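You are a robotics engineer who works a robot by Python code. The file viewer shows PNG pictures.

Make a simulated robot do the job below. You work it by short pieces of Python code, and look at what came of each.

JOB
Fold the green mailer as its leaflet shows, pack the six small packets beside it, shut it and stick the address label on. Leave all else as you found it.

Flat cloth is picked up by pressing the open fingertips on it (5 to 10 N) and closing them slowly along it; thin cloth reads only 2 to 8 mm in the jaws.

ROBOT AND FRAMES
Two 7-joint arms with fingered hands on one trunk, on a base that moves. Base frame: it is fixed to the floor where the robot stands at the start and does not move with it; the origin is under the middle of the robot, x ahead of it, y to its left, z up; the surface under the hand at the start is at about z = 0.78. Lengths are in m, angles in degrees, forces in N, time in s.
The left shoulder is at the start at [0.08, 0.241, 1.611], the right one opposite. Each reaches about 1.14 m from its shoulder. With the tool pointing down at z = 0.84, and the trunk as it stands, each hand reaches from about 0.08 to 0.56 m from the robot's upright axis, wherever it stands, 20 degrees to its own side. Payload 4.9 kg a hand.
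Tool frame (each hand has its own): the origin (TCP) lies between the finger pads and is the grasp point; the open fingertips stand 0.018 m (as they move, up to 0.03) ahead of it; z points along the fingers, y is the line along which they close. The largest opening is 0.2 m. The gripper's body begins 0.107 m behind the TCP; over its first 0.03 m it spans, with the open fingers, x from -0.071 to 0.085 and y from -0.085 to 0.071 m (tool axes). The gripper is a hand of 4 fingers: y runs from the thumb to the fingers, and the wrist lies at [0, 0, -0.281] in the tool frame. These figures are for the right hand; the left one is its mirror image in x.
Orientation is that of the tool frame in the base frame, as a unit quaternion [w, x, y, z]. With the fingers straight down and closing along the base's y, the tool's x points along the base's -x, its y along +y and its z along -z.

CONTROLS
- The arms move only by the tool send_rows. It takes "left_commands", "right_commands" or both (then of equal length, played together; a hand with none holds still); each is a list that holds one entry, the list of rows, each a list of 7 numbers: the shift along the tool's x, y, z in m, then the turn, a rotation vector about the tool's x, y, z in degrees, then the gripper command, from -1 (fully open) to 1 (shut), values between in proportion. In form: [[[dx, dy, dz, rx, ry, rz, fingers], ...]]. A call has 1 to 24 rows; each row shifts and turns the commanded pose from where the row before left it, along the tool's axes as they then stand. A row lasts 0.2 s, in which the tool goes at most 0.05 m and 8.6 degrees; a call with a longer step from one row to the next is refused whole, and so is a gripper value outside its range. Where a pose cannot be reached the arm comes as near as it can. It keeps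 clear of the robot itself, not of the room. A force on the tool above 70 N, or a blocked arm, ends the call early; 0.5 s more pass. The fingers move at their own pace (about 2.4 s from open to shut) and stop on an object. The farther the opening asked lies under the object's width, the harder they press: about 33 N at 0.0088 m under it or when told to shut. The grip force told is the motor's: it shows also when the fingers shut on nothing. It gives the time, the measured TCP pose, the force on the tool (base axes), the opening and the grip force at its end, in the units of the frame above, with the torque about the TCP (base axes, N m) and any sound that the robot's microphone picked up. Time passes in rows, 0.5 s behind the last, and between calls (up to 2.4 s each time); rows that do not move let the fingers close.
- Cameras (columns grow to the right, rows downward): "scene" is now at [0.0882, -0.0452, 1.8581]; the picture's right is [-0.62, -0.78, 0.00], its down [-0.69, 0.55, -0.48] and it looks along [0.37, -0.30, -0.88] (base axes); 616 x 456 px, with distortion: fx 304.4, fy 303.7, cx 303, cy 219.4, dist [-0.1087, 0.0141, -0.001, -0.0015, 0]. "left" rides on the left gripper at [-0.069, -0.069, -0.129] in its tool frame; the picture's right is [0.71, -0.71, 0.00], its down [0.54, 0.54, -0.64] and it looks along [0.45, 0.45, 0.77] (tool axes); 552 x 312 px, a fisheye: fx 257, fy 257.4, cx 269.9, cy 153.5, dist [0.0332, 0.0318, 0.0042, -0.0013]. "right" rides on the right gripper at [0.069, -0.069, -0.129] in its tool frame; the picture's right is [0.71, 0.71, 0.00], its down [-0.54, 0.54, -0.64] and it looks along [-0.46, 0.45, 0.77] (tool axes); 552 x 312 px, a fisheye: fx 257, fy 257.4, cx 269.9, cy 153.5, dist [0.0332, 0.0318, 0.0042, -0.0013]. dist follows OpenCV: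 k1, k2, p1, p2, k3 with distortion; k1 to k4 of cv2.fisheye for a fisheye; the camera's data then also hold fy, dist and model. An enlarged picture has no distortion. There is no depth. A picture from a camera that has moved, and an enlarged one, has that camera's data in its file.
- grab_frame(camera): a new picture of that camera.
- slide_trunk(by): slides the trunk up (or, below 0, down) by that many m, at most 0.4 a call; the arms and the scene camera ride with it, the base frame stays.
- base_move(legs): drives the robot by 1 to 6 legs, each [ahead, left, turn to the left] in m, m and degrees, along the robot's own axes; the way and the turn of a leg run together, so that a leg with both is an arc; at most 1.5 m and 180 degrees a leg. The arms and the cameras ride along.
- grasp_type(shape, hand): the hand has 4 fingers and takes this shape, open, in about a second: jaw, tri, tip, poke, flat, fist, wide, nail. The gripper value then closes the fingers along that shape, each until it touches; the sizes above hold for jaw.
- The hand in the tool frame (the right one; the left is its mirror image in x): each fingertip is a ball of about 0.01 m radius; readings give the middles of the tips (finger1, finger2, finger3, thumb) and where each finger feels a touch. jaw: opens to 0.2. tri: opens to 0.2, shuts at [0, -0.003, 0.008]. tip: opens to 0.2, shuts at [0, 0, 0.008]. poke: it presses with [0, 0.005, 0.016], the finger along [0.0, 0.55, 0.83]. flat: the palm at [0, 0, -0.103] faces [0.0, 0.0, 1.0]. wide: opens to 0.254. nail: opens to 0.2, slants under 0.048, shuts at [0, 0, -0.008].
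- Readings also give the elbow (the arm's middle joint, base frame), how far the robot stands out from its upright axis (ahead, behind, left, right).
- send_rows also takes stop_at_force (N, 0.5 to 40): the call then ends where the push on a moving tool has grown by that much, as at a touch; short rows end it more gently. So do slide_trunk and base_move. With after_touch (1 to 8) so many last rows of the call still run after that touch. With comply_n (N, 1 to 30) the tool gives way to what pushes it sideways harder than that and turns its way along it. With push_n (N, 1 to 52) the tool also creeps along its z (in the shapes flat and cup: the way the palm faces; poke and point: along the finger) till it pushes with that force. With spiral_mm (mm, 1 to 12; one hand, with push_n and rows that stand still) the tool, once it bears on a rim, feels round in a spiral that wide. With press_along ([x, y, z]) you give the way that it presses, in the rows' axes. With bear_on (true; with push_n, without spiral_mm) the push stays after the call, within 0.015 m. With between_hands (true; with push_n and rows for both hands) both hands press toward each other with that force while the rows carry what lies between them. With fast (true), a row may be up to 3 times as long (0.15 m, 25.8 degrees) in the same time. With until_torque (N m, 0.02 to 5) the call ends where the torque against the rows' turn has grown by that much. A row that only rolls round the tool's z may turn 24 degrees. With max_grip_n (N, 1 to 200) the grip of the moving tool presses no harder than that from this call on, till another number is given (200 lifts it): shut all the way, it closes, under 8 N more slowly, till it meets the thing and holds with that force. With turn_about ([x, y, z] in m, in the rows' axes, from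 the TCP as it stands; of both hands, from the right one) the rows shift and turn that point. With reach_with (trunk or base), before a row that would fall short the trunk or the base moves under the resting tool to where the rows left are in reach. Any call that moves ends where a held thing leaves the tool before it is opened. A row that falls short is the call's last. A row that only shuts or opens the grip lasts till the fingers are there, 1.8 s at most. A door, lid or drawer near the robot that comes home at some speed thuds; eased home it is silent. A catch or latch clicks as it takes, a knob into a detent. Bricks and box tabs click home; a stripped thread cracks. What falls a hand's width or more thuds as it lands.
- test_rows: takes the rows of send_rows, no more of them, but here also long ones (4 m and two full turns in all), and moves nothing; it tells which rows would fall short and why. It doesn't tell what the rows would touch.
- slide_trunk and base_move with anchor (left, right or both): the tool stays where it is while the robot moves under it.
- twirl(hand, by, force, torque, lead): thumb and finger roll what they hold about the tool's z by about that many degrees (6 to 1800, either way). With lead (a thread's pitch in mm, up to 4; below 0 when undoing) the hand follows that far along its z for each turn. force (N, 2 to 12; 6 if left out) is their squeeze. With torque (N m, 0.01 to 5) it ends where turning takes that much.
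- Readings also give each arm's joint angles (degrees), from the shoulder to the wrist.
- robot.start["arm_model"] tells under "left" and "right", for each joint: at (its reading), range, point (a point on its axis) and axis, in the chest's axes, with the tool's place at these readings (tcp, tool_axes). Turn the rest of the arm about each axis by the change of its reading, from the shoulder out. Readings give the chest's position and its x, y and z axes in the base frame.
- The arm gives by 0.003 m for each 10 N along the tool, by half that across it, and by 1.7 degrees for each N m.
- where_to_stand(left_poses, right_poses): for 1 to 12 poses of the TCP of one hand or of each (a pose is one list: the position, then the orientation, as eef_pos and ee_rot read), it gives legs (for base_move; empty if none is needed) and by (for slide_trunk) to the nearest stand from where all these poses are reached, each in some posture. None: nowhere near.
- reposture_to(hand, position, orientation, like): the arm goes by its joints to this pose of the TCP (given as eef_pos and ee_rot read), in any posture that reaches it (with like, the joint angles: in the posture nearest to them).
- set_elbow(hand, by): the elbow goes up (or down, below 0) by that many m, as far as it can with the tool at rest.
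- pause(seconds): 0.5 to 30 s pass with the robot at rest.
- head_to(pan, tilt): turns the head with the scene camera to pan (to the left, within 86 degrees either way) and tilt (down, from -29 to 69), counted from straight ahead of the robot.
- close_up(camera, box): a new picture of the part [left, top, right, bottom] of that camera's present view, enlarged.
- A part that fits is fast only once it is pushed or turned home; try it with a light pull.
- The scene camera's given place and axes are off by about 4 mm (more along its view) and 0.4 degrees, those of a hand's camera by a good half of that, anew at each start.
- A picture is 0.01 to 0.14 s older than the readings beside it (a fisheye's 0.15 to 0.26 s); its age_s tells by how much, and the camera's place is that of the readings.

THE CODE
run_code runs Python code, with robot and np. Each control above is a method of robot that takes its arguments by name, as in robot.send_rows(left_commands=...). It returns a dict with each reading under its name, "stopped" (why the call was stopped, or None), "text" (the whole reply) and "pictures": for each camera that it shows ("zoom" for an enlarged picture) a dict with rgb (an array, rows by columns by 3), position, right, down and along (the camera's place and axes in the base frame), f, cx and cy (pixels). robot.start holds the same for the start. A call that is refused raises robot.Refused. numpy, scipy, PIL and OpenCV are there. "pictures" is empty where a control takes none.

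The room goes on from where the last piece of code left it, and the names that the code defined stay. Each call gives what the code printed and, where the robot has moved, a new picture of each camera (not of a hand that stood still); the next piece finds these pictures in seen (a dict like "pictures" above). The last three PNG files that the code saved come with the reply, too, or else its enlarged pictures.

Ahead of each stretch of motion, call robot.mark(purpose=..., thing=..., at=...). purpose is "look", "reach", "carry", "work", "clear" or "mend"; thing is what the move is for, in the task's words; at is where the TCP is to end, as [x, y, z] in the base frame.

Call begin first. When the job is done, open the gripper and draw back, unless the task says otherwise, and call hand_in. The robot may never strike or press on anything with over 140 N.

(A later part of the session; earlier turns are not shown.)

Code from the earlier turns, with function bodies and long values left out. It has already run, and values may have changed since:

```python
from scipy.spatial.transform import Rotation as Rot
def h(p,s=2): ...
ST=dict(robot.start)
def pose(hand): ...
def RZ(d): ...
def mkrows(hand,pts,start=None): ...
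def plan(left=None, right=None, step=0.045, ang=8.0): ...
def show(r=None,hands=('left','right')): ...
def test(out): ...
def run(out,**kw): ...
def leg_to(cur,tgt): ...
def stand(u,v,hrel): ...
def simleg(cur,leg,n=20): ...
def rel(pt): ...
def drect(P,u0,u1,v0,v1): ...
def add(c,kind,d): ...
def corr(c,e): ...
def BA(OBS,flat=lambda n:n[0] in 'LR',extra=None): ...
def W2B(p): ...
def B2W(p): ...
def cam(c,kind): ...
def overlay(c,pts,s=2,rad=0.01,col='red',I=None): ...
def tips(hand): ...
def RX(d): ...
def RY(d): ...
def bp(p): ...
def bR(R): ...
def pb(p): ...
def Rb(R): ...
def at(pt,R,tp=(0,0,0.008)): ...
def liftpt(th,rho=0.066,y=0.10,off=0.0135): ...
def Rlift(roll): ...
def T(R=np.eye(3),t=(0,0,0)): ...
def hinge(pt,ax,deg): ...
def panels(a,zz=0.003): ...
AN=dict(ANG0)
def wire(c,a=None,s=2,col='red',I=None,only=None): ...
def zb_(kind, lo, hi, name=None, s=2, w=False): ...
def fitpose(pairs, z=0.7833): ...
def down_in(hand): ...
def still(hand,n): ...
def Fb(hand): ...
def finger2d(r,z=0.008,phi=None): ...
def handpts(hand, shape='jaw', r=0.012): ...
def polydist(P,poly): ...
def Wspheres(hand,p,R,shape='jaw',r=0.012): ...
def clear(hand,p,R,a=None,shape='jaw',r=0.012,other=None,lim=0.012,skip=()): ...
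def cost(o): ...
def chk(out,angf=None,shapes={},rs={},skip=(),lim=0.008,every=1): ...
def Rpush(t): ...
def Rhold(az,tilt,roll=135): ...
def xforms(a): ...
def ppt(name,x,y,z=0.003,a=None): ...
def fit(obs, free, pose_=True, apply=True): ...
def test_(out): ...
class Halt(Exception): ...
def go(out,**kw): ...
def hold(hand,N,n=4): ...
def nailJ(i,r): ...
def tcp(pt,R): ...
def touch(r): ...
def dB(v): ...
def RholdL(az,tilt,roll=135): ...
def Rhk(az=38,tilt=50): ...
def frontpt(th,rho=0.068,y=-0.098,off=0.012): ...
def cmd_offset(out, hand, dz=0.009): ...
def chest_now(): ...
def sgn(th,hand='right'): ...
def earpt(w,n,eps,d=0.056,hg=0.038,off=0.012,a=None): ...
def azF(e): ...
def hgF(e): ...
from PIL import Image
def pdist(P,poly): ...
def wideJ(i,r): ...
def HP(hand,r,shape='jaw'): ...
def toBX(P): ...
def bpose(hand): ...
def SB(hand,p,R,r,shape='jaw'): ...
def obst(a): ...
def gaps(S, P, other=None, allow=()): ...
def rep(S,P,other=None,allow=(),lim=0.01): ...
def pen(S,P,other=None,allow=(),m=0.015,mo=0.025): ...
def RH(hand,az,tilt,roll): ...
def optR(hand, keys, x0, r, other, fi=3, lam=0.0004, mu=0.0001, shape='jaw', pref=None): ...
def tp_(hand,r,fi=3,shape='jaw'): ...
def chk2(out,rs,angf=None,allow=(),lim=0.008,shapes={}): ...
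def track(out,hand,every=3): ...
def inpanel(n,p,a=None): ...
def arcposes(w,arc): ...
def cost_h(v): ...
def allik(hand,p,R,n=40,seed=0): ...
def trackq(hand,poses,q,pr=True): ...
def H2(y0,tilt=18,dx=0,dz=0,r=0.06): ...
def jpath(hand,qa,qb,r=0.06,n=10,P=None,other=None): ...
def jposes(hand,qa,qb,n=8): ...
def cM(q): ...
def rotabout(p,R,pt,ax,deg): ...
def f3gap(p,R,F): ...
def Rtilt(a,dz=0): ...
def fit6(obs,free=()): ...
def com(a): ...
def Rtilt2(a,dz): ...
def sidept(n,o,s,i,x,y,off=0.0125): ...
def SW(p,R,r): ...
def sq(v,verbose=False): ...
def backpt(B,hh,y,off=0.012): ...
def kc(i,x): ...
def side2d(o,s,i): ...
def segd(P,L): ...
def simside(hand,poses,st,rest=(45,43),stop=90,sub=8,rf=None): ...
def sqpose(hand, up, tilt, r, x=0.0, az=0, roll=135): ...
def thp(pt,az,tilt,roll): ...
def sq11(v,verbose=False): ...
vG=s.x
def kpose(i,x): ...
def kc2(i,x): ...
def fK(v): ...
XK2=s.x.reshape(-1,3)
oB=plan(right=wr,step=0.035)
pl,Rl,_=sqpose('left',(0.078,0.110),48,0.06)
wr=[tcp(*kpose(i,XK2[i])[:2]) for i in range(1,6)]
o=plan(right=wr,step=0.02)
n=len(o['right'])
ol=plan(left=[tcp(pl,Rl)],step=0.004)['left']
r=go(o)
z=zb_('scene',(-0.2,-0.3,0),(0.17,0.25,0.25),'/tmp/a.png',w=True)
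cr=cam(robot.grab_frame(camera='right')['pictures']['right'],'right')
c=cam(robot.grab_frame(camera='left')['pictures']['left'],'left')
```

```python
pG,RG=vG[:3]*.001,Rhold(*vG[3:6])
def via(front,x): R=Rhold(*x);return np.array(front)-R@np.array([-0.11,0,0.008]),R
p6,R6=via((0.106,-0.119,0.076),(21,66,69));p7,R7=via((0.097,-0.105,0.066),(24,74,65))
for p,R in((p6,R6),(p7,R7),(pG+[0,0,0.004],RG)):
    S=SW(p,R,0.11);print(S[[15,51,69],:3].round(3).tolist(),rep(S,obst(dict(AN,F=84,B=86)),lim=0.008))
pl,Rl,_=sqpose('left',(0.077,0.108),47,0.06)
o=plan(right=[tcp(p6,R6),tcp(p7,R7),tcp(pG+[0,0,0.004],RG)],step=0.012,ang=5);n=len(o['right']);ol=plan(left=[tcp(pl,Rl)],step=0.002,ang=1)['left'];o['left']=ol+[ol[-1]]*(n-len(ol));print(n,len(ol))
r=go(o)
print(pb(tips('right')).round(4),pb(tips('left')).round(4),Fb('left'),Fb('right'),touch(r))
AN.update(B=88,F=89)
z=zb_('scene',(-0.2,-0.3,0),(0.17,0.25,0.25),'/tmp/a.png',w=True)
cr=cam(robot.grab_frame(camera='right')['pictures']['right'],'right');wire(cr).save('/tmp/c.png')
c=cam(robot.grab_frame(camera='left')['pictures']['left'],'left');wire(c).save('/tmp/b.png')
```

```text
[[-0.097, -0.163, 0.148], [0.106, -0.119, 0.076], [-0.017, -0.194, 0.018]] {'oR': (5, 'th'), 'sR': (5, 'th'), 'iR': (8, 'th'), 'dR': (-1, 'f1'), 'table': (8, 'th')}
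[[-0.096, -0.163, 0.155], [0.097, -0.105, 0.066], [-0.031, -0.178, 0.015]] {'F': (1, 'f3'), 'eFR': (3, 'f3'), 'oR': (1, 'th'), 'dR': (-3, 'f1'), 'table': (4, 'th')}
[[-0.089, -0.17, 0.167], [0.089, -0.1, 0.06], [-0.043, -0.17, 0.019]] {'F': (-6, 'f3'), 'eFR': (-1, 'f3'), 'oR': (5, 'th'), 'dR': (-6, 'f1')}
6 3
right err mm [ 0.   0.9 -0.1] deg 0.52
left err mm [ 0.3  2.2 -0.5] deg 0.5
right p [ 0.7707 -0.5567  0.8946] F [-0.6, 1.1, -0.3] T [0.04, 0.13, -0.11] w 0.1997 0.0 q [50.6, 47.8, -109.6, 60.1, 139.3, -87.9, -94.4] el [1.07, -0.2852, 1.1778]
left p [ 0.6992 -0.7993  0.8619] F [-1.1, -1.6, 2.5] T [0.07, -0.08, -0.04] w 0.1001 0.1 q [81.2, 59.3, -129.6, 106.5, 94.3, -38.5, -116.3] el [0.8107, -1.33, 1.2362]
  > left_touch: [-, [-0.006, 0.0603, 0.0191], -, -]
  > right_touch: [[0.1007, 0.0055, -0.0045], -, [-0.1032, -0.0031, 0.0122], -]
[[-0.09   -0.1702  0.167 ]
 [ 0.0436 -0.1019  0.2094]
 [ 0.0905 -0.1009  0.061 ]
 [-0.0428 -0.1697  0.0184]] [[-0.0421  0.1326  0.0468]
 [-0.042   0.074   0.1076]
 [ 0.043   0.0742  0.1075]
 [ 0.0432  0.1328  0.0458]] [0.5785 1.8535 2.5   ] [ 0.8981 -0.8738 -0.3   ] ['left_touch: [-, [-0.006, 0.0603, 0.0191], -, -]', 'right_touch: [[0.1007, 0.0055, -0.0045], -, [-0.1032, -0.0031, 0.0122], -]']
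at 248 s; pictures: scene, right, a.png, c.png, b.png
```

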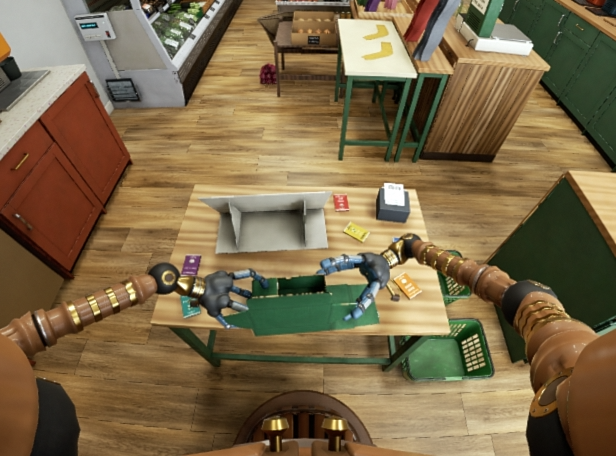

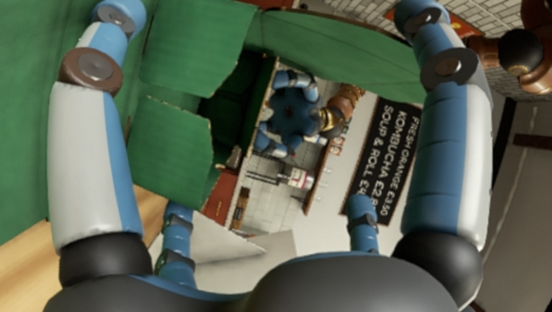

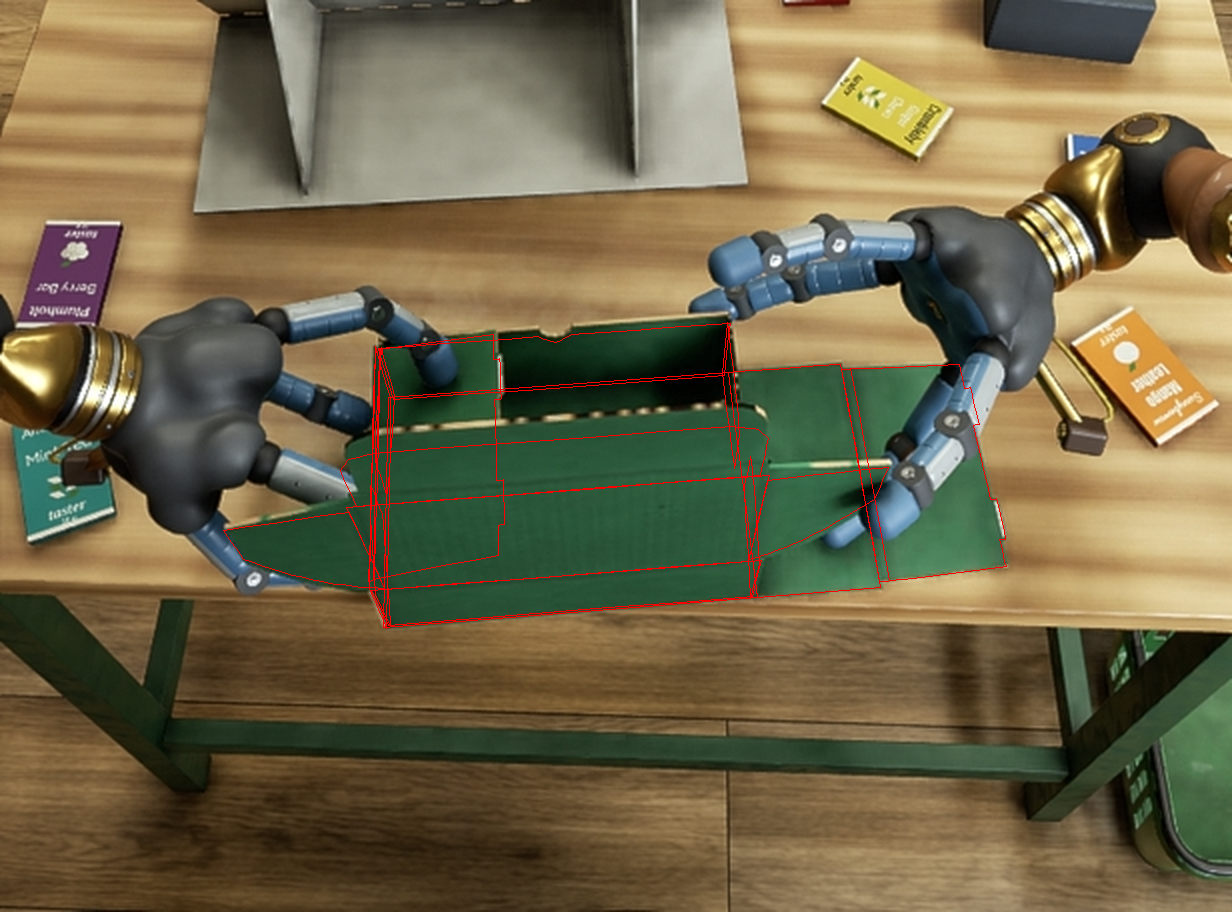

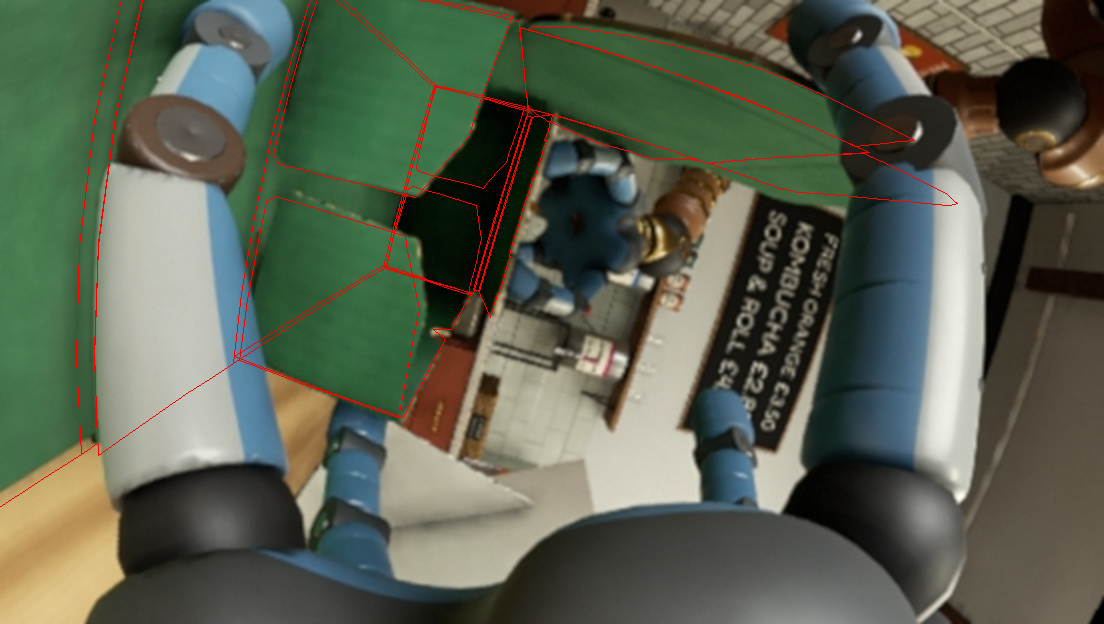

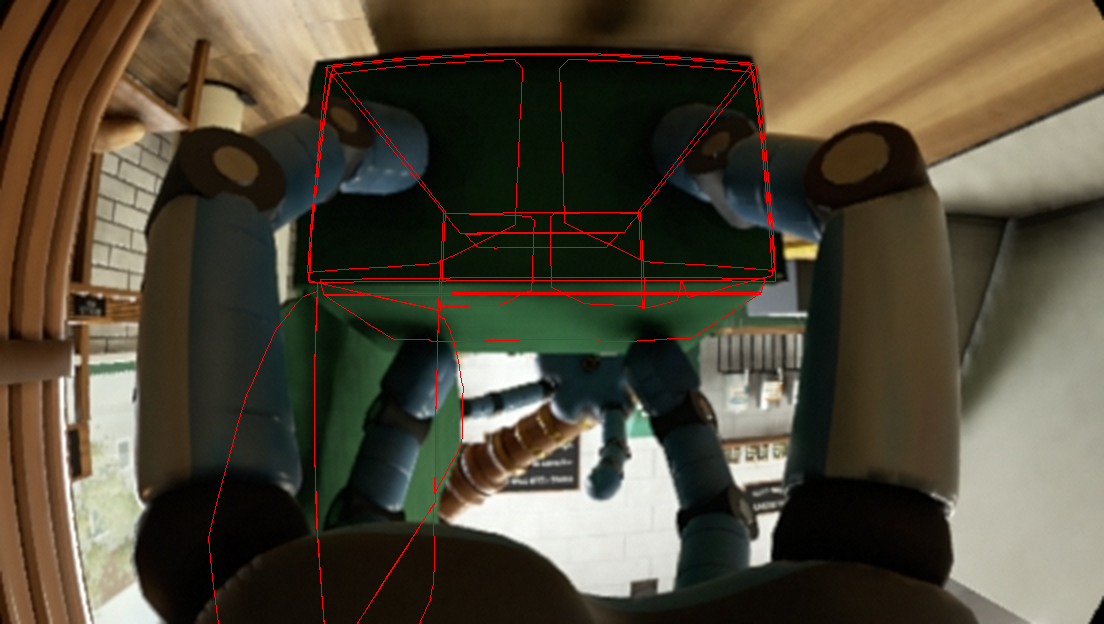

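```python
r=hold('right',12,4)
print(pb(tips('right')).round(4),Fb('left'),Fb('right'),touch(r))
AN.update(B=87.5,F=88,dR=8,sL=37,iL=37,eBL=90,eFL=90)
zr=zb_('right',(-0.09,0.03,0),(0.09,0.13,0.11))
def bright(c_,g=0.5,s=2): return Image.fromarray((255*(c_['rgb']/255.)**g).astype(np.uint8)).resize((int(c_['rgb'].shape[1]*s),int(c_['rgb'].shape[0]*s)),Image.LANCZOS)
bright(zr).save('/tmp/a.png');wire(zr,I=bright(zr),only=['eBL','eFL','iL','base']).save('/tmp/b.png')
def rollpose(hand,sig,ell,zo,yo=0.1315,off=0.0125):
    L=side2d(90,sig/2,sig/2);a=np.radians(90+sig);u=np.array([np.cos(a),np.sin(a)]);up=L[2]+ell*u+off*np.array([u[1],-u[0]])
    d=np.array([yo,zo])-up;r_=np.linalg.norm(d)/np.sqrt(2);tl=np.degrees(np.arctan2(-d[1],d[0]));return sqpose(hand,up,tl,r_),tl
RO=[]
for sig,ell,zo in[(86,0.045,0.046),(98,0.045,0.046),(110,0.045,0.046),(122,0.045,0.046),(134,0.045,0.046),(146,0.046,0.045),(157,0.047,0.043),(167,0.048,0.039),(175,0.049,0.036),(180,0.05,0.034)]:
    (p,R,r_),tl=rollpose('left',sig,ell,zo);RO.append((p,R,r_));S=SB('left',p,R,round(r_,3))
    print(sig,round(tl),round(r_,4),S[[33,69],:3].round(3).tolist(),rep(S,obst(dict(AN,sL=sig/2,iL=sig/2)),SW(*bpose('right'),0.11),[(n,i) for n in('iL','oL','eFL','eBL') for i in range(4)],0.012))
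Q=trackq('left',[tcp(p,R) for p,R,r_ in RO[::3]],np.array(ST['left_joint angles'],float))
```

```text
right err mm [ 0.9 -0.3 -7.7] deg 0.62
right p [ 0.7716 -0.557   0.8869] F [-0.4, 1.1, 5.8] T [0.02, -0.15, 0.04] w 0.1988 0.1 q [49.4, 47.2, -109.0, 58.0, 139.1, -88.8, -95.0] el [1.0634, -0.2913, 1.1745]
  > left_touch: [-, [-0.0057, 0.0594, 0.0197], -, -]
  > right_touch: [[0.1008, 0.004, -0.0042], -, [-0.1023, -0.0022, 0.0119], [-0.0065, -0.1151, 0.0075]]
hold tips [[-0.0903, -0.1703, 0.1603], [0.0434, -0.1014, 0.2012], [0.0889, -0.1008, 0.0524], [-0.0434, -0.1688, 0.0132]]
[[-0.0903 -0.1703  0.1603]
 [ 0.0434 -0.1014  0.2012]
 [ 0.0889 -0.1008  0.0524]
 [-0.0434 -0.1688  0.0132]] [-0.1494  1.8378  0.9   ] [ 0.707  -0.9328  5.8   ] ['left_touch: [-, [-0.0057, 0.0594, 0.0197], -, -]', 'right_touch: [[0.1008, 0.004, -0.0042], -, [-0.1023, -0.0022, 0.0119], [-0.0065, -0.1151, 0.0075]]']
86 42 0.0585 [[-0.041, 0.07, 0.101], [0.041, 0.131, 0.046]] {'lid': (9, 'f2')}
98 35 0.0556 [[-0.04, 0.067, 0.091], [0.04, 0.132, 0.046]] {'lid': (10, 'f2')}
110 28 0.0522 [[-0.037, 0.067, 0.081], [0.037, 0.131, 0.046]] {'lid': (11, 'f2')}
122 21 0.0482 [[-0.034, 0.068, 0.071], [0.034, 0.131, 0.046]] {'lid': (12, 'f2')}
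134 14 0.0438 [[-0.031, 0.071, 0.061], [0.031, 0.132, 0.046]] {'oL': (12, 'f1')}
146 7 0.0394 [[-0.028, 0.076, 0.052], [0.028, 0.131, 0.045]] {'eFL': (12, 'th'), 'eBL': (12, 'f1'), 'oL': (9, 'f1')}
157 1 0.0348 [[-0.025, 0.082, 0.044], [0.025, 0.132, 0.043]] {'eFL': (11, 'th'), 'eBL': (11, 'f1'), 'oL': (8, 'f1')}
167 -2 0.03 [[-0.021, 0.089, 0.038], [0.021, 0.131, 0.039]] {'eFL': (10, 'th'), 'eBL': (10, 'f1'), 'oL': (7, 'f1')}
175 -4 0.0257 [[-0.018, 0.095, 0.034], [0.018, 0.132, 0.036]] {'eFL': (10, 'th'), 'eBL': (10, 'f1'), 'oL': (7, 'f1'), 'iL': (11, 'f2')}
180 -5 0.0227 [[-0.016, 0.099, 0.031], [0.016, 0.132, 0.034]] {'eFL': (10, 'th'), 'eBL': (10, 'f1'), 'oL': (7, 'f1'), 'iL': (10, 'f3')}
[  77.   60. -129.  108.   84.  -39. -103.] 0.0 0.0 el [-0.24  0.58  0.46]
[  69.   58. -125.  114.   56.  -57.  -74.] 0.0 0.0 el [-0.19  0.55  0.45]
[  54.   58. -122.  112.   47.  -76.  -58.] 0.0 0.0 el [-0.12  0.49  0.45]
[  50.   57. -122.  109.   46.  -81.  -55.] 0.0 0.0 el [-0.1   0.47  0.45]
at 250 s; pictures: scene, right, a.png, b.png
```

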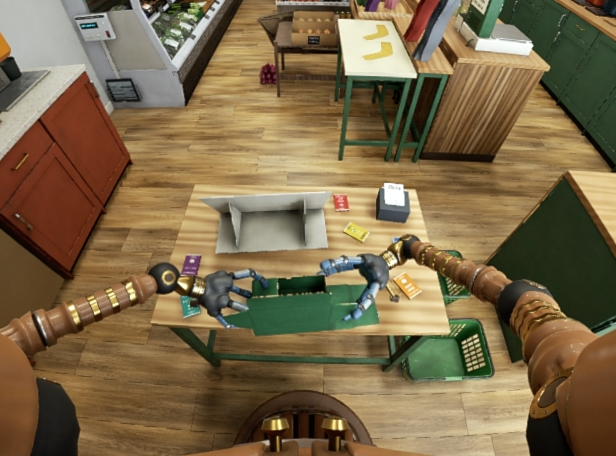

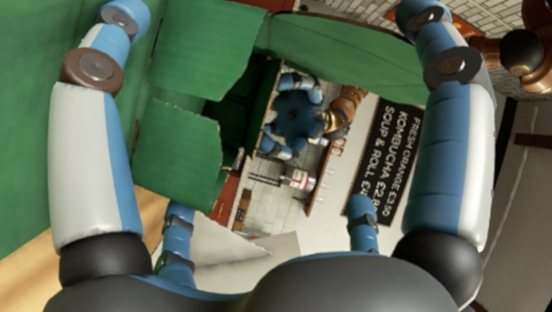

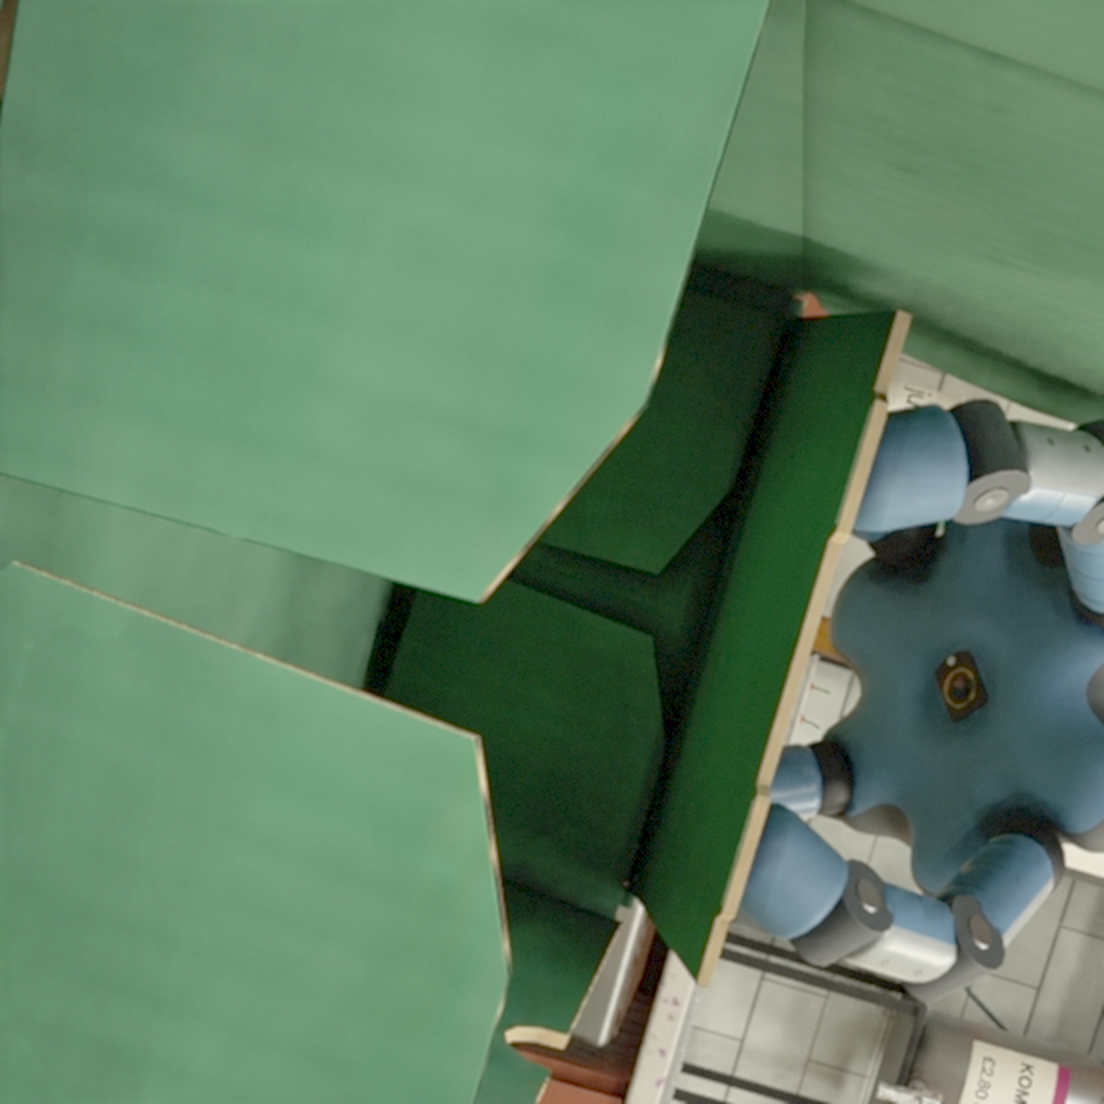

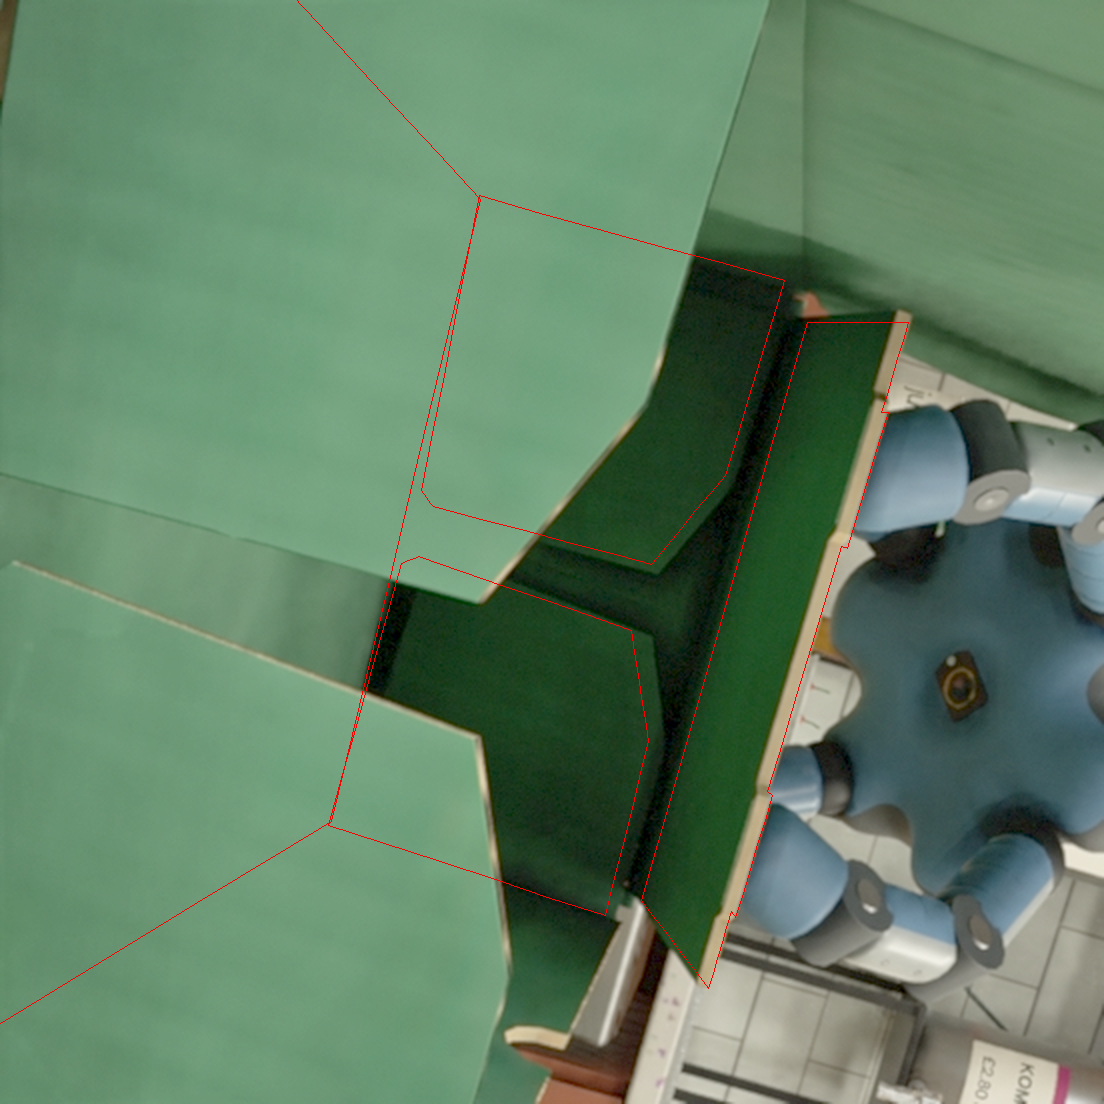

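```python
def Gof(r_): return float(1-20*(r_-0.01))
def rollrows(seq,sub=2):
    o=[];prev=seq[0]
    for nx in seq[1:]:
        rv=Rot.from_matrix(prev[1].T@nx[1]).as_rotvec()
        for j in range(1,sub+1):
            t=j/sub;o.append((*tcp(prev[0]+(nx[0]-prev[0])*t,prev[1]@Rot.from_rotvec(rv*t).as_matrix()),Gof(prev[2]+(nx[2]-prev[2])*t)))
        prev=nx
    return o
cur=(*bpose('left'),0.06)
o={'left':rollrows([cur,(RO[0][0],RO[0][1],0.06)],1)+rollrows([(RO[0][0],RO[0][1],0.06)]+RO[1:5],2)}
print([round(w[2],3) for w in o['left']])
robot.mark(purpose='work',thing='left inner wall of the mailer',at=tcp(*RO[-1][:2])[0].tolist())
r=go(o,max_grip_n=30)
print(pb(tips('left')).round(4),Fb('left'),Fb('right'),touch(r))
AN.update(sL=67,iL=67)
zr=zb_('right',(-0.09,0.03,0),(0.09,0.13,0.11));wire(zr,I=bright(zr),only=['eBL','eFL','iL','base']).save('/tmp/c.png')
z=zb_('scene',(-0.12,-0.2,0),(0.12,0.2,0.15),'/tmp/a.png',w=True)
c=cam(robot.grab_frame(camera='left')['pictures']['left'],'left');wire(c,I=bright(c,0.7)).save('/tmp/b.png')
```

```text
[0.0, 0.044, 0.088, 0.122, 0.157, 0.196, 0.236, 0.28, 0.324]
left err mm [ 1.2 -1.8  0.5] deg 0.34
left p [ 0.7025 -0.7955  0.8419] F [1.2, 2.9, 2.3] T [0.05, -0.02, 0.01] w 0.0752 5.1 q [60.7, 63.7, -127.4, 115.1, 52.8, -58.5, -62.2] el [0.7035, -1.2484, 1.2676]
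  > left_touch: [-, [-0.0052, 0.0442, 0.0183], [0.0444, -0.0053, 0.0181], -]
  > right_touch: [[0.1009, 0.0049, -0.0029], -, -, [-0.0058, -0.1169, 0.0135]]
[[-0.03    0.1315  0.0493]
 [-0.0333  0.0715  0.0629]
 [ 0.0296  0.0711  0.0627]
 [ 0.0294  0.1327  0.048 ]] [-0.2901 -3.125   2.3   ] [ 2.154   0.1424 13.6   ] ['left_touch: [-, [-0.0052, 0.0442, 0.0183], [0.0444, -0.0053, 0.0181], -]', 'right_touch: [[0.1009, 0.0049, -0.0029], -, -, [-0.0058, -0.1169, 0.0135]]']
at 253 s; pictures: scene, left, c.png, a.png, b.png
```

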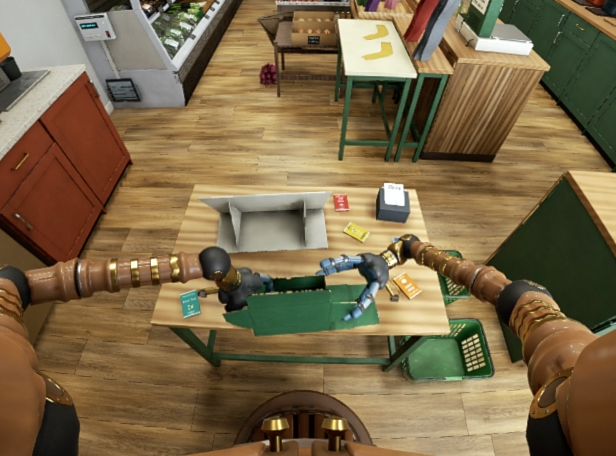

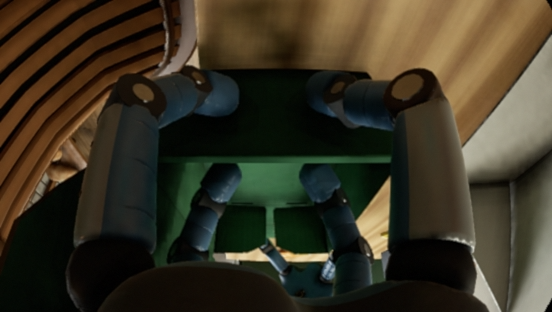

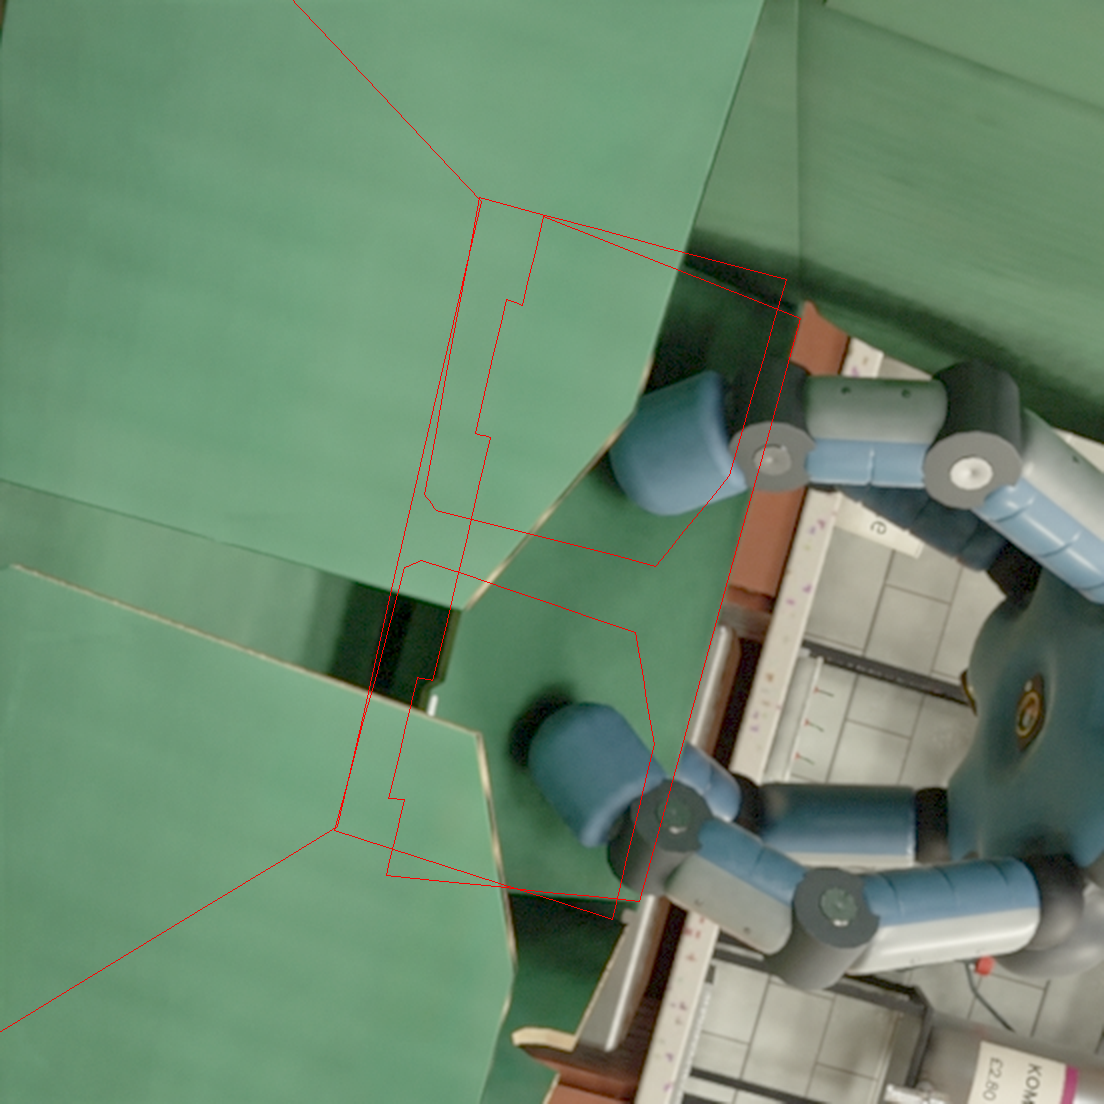

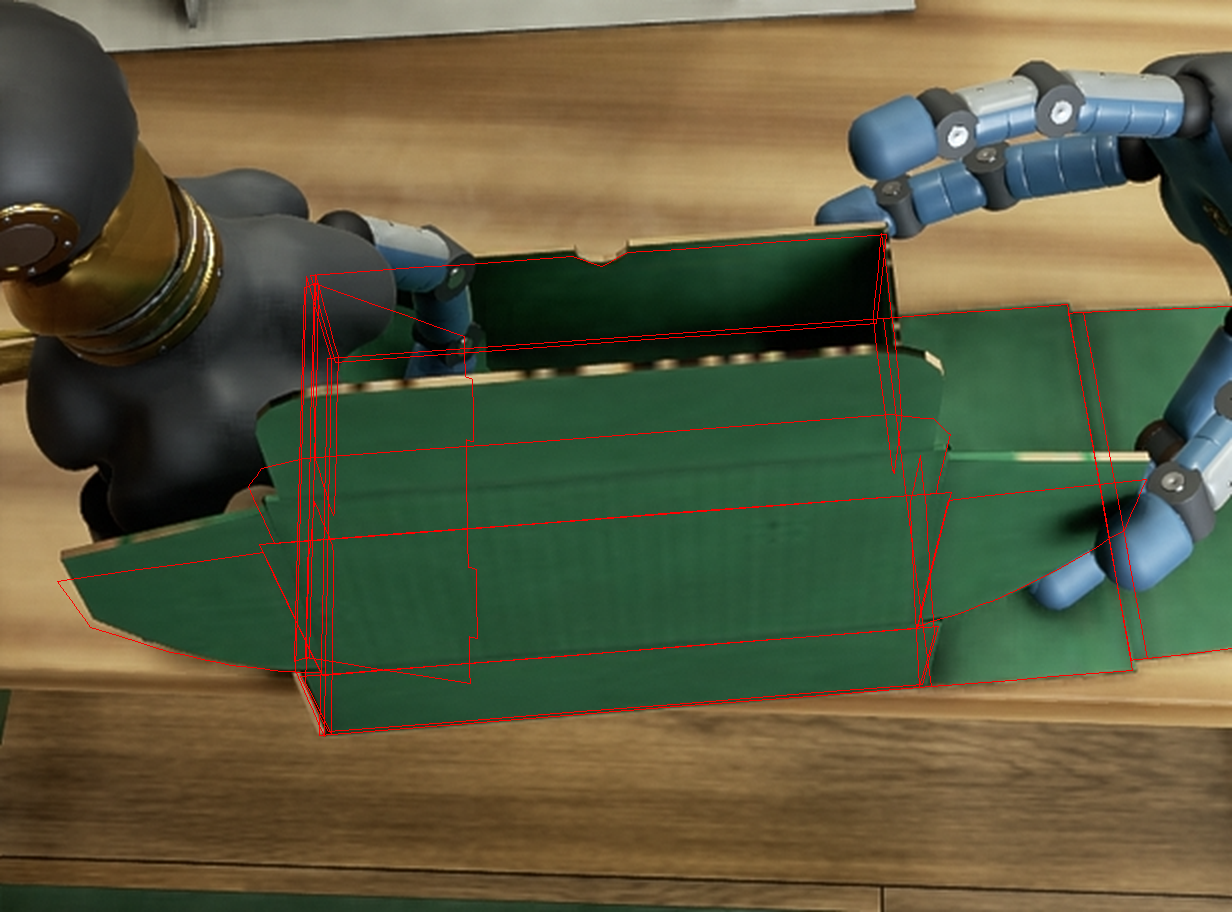

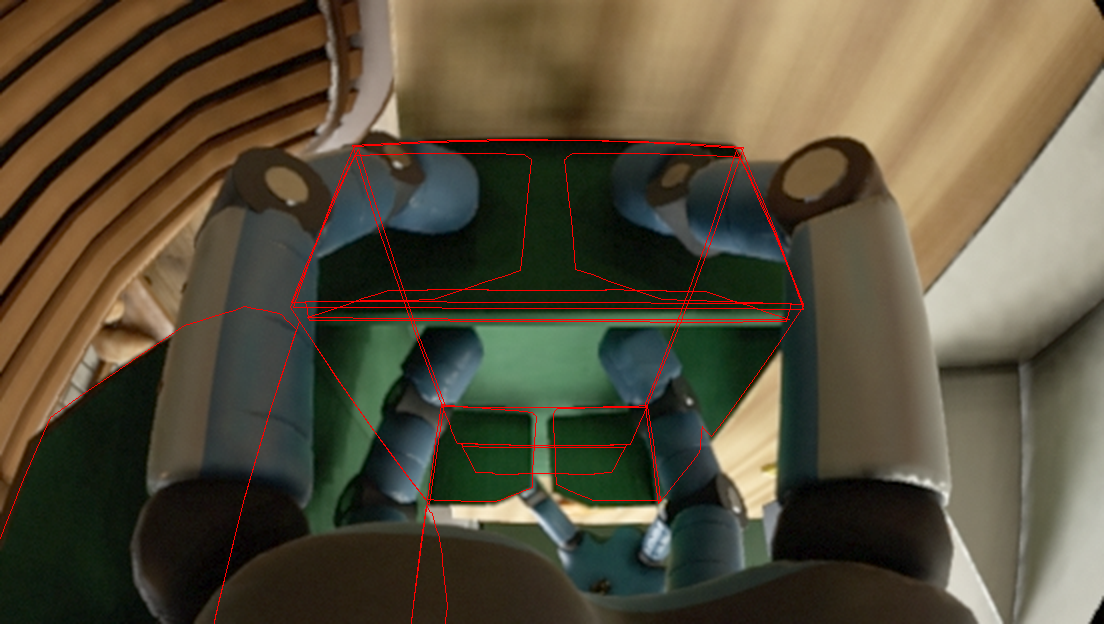

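```python
cur=(*bpose('left'),RO[4][2])
o={'left':rollrows([cur]+RO[5:9],2)+rollrows(RO[8:10],1)};o['left']+= [o['left'][-1]]*3
print([round(w[2],3) for w in o['left']])
r=go(o,max_grip_n=30)
print(r['text'])
print(pb(tips('left')).round(4),Fb('left'),Fb('right'))
AN.update(sL=90,iL=90)
zr=zb_('right',(-0.09,0.03,0),(0.09,0.13,0.11));wire(zr,I=bright(zr),only=['eBL','eFL','iL','base']).save('/tmp/c.png')
z=zb_('scene',(-0.12,-0.2,0),(0.12,0.2,0.15),'/tmp/a.png',w=True)
c=cam(robot.grab_frame(camera='left')['pictures']['left'],'left');wire(c,I=bright(c,0.7)).save('/tmp/b.png')
```

```text
[0.368, 0.412, 0.458, 0.504, 0.552, 0.6, 0.643, 0.687, 0.745, 0.745, 0.745, 0.745]
left err mm [0.3 1.1 1.5] deg 0.34
left p [ 0.6983 -0.8034  0.822 ] F [1.3, 2.0, 1.4] T [0.09, -0.03, -0.01] w 0.0741 4.3 q [47.1, 62.4, -126.0, 111.1, 48.2, -76.6, -50.1] el [0.6639, -1.1631, 1.2603]
  > left_touch: [-, [-0.0054, 0.0408, 0.0175], [0.0415, -0.0041, 0.0172], -]
  > right_touch: [[0.0999, 0.0039, -0.0038], -, -, [-0.0055, -0.1186, 0.0132]]
time_s: 258.0
left_eef_pos: [0.6983, -0.8034, 0.822]
left_ee_rot: [0.009, 0.515, 0.856, -0.047]
left_force: [1.3, 2.0, 1.4]
left_mean force: [0.39, 1.87, 1.61]
left_wrist_torque: [0.09, -0.03, -0.01]
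left_gripper_width: 0.0741
left_grasp_force: 4.3
left_shape: jaw
left_fingertips: [[-0.0404, -0.0004, 0.0059], [-0.0001, 0.0439, 0.0061], [0.0445, 0.0006, 0.0064], [0.0006, -0.0434, 0.0065]]
left_touch: [-, [-0.0054, 0.0408, 0.0175], [0.0415, -0.0041, 0.0172], -]
left_joint angles: [47.1, 62.4, -126.0, 111.1, 48.2, -76.6, -50.1]
left_elbow: [0.6639, -1.1631, 1.2603]
right_eef_pos: [0.77, -0.5568, 0.8885]
right_ee_rot: [0.629, 0.734, -0.139, 0.216]
right_force: [-2.3, -2.0, 11.2]
right_mean force: [-2.47, -1.67, 11.9]
right_still pressing with: 12
right_wrist_torque: [-0.11, -0.26, -0.1]
right_gripper_width: 0.1995
right_grasp_force: 0.0
right_shape: jaw
right_fingertips: [[0.1103, 0.0004, 0.0088], [0.0, 0.1106, 0.0082], [-0.1092, -0.0005, 0.0084], [0.0005, -0.1098, 0.0083]]
right_touch: [[0.0999, 0.0039, -0.0038], -, -, [-0.0055, -0.1186, 0.0132]]
right_joint angles: [49.5, 47.1, -108.8, 58.1, 139.3, -89.0, -94.8]
right_elbow: [1.0649, -0.2896, 1.171]
left joints allow a turn about the tool's z of: [140.0, -270.0]
trunk travel left (down, up): [-0.507, 0.333]
robot x, y, heading: [1.1878, -0.8317, 158.4]
stands out: [0.696, 0.3, 0.578, 0.542]
chest position: [1.186, -0.83, 1.489]
chest axes: [[-0.9294, 0.3691, -0.0035], [-0.3691, -0.9294, 0.0], [-0.0032, 0.0013, 1.0]]
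head pan, tilt: [0.1, 52.0]
[[-0.0283  0.143   0.0387]
 [-0.031   0.0835  0.0328]
 [ 0.0312  0.0827  0.0327]
 [ 0.0311  0.1446  0.0386]] [-0.6514 -2.2947  1.4   ] [ 1.6068  2.59   11.2   ]
at 260 s; pictures: scene, left, c.png, a.png, b.png
```

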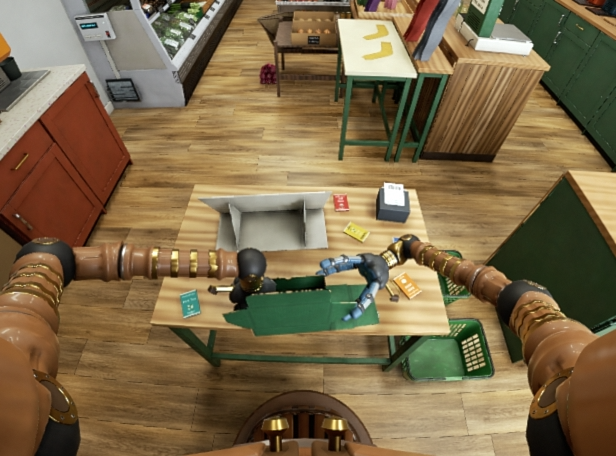

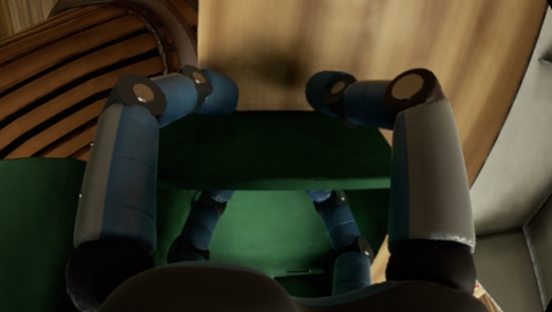

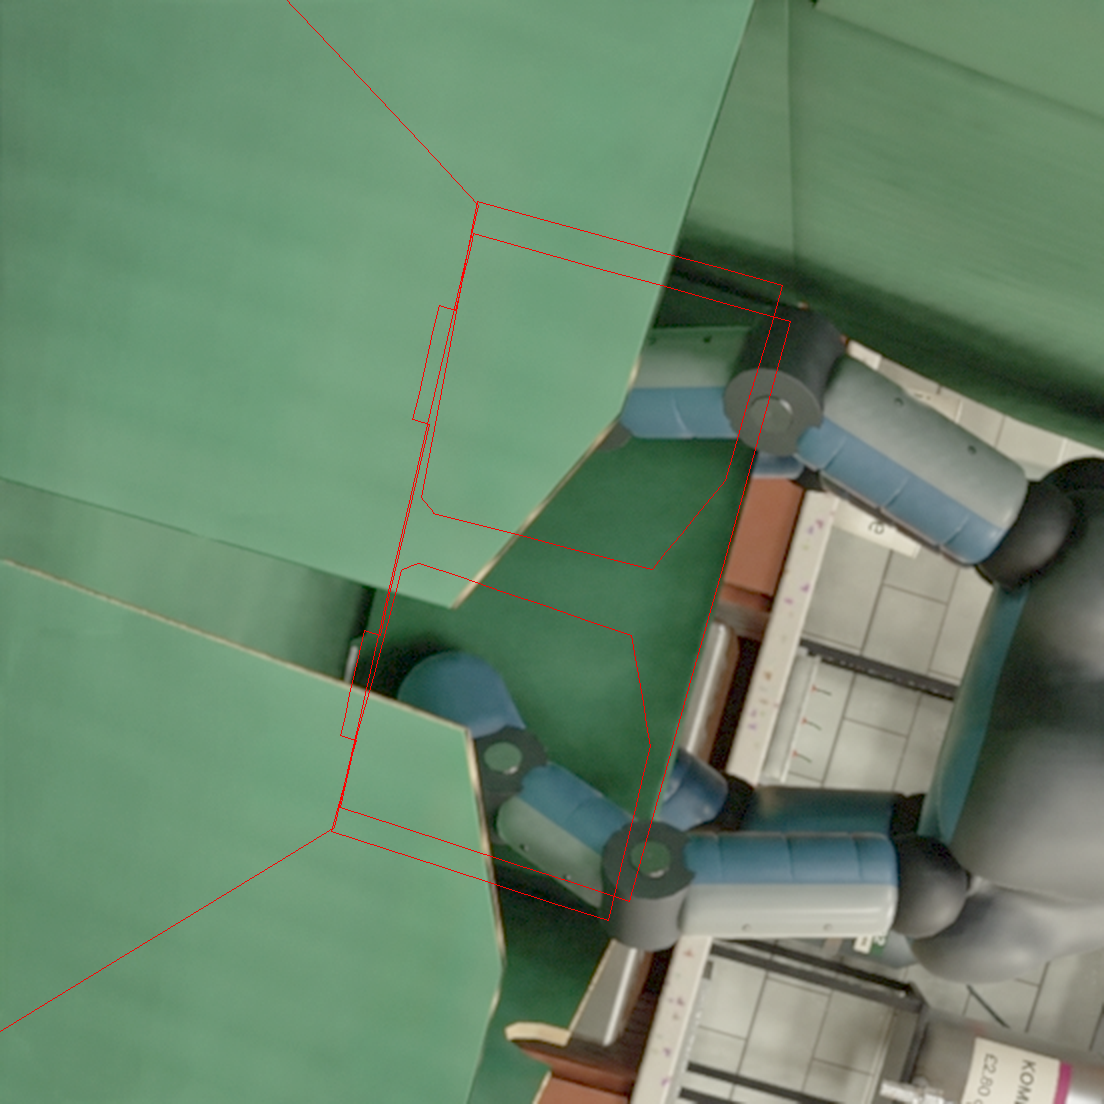

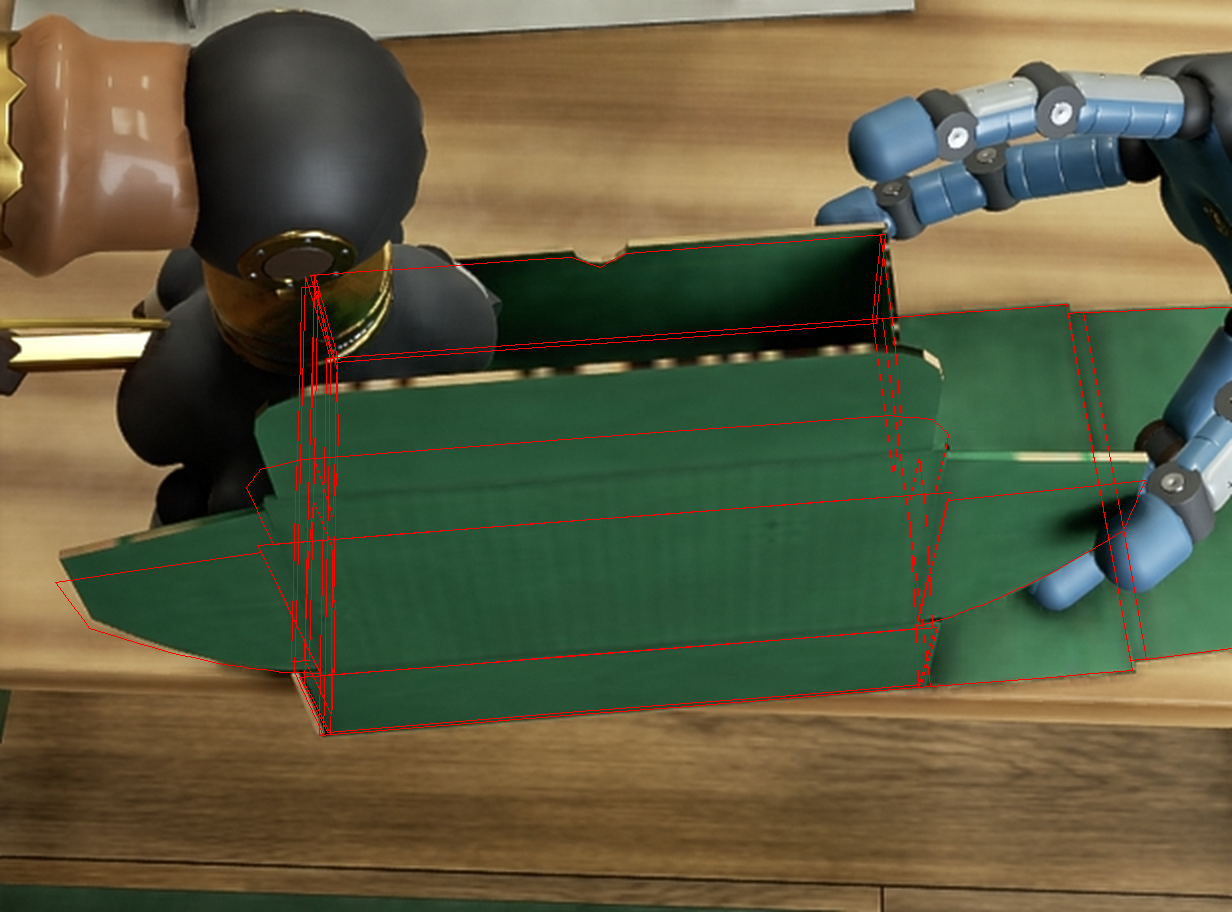

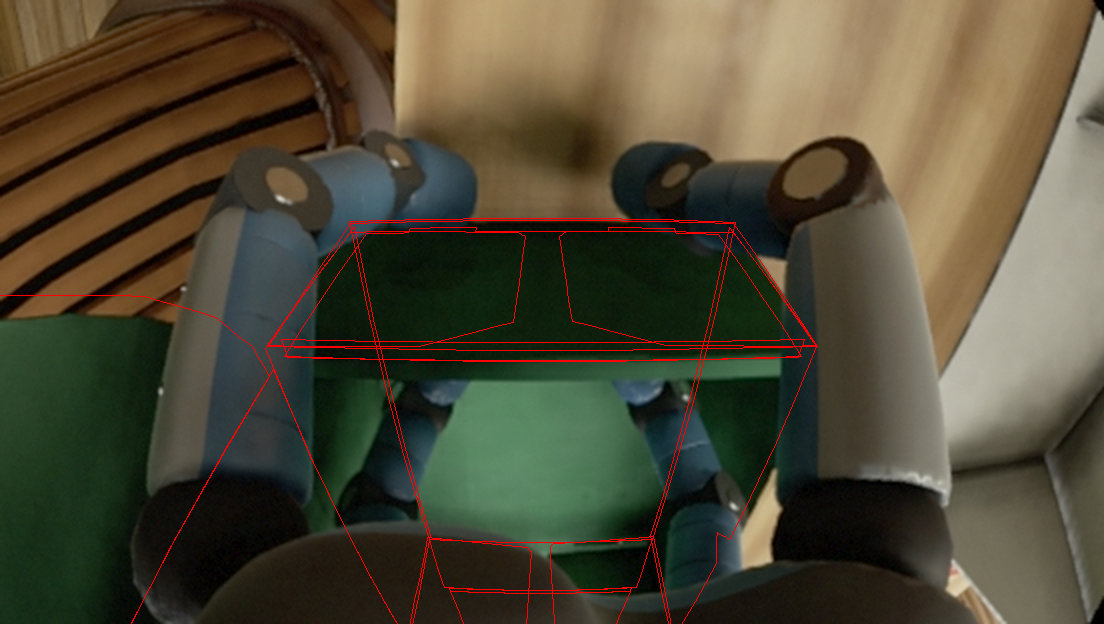

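```python
p,R=pose('left')
r=run({'left':[(p,R,1.0)]*3},max_grip_n=200)
print([l for l in r['text'].split('\n') if l.startswith('left') or 'sound' in l or 'stop' in l])
print(pb(tips('left')).round(4),Fb('left'),Fb('right'))
zr=zb_('right',(-0.09,0.03,0),(0.09,0.13,0.11));wire(zr,I=bright(zr),only=['eBL','eFL','iL','base']).save('/tmp/c.png')
c=cam(robot.grab_frame(camera='left')['pictures']['left'],'left');wire(c,I=bright(c,0.7)).save('/tmp/b.png')
```

```text
left err mm [-0.2 -0.1 -0.1] deg 0.0
left p [ 0.6981 -0.8035  0.8219] F [1.8, 1.7, 1.3] T [0.05, -0.02, 0.0] w 0.0741 5.3 q [47.1, 62.4, -126.0, 111.0, 48.2, -76.6, -50.1] el [0.6634, -1.1625, 1.2613]
  > left_touch: [-, [-0.005, 0.0407, 0.0167], [0.041, -0.0052, 0.0161], -]
  > right_touch: [-, -, -, [-0.0057, -0.1168, 0.0165]]
['left_eef_pos: [0.6981, -0.8035, 0.8219]', 'left_ee_rot: [0.009, 0.515, 0.856, -0.047]', 'left_force: [1.8, 1.7, 1.3]', 'left_mean force: [0.88, 1.85, 1.58]', 'left_wrist_torque: [0.05, -0.02, 0.0]', 'left_gripper_width: 0.0741', 'left_grasp_force: 5.3', 'left_shape: jaw', 'left_fingertips: [[-0.0404, -0.0004, 0.0059], [-0.0001, 0.0439, 0.0061], [0.0445, 0.0006, 0.0064], [0.0006, -0.0434, 0.0065]]', 'left_touch: [-, [-0.005, 0.0407, 0.0167], [0.041, -0.0052, 0.0161], -]', 'left_joint angles: [47.1, 62.4, -126.0, 111.0, 48.2, -76.6, -50.1]', 'left_elbow: [0.6634, -1.1625, 1.2613]', "left joints allow a turn about the tool's z of: [140.0, -270.0]"]
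[[-0.0281  0.1432  0.0386]
 [-0.0308  0.0836  0.0327]
 [ 0.0313  0.0829  0.0326]
 [ 0.0313  0.1447  0.0385]] [-1.2177 -2.1557  1.3   ] [ 2.6456  0.9224 11.4   ]
at 268 s; pictures: scene, c.png, b.png
```

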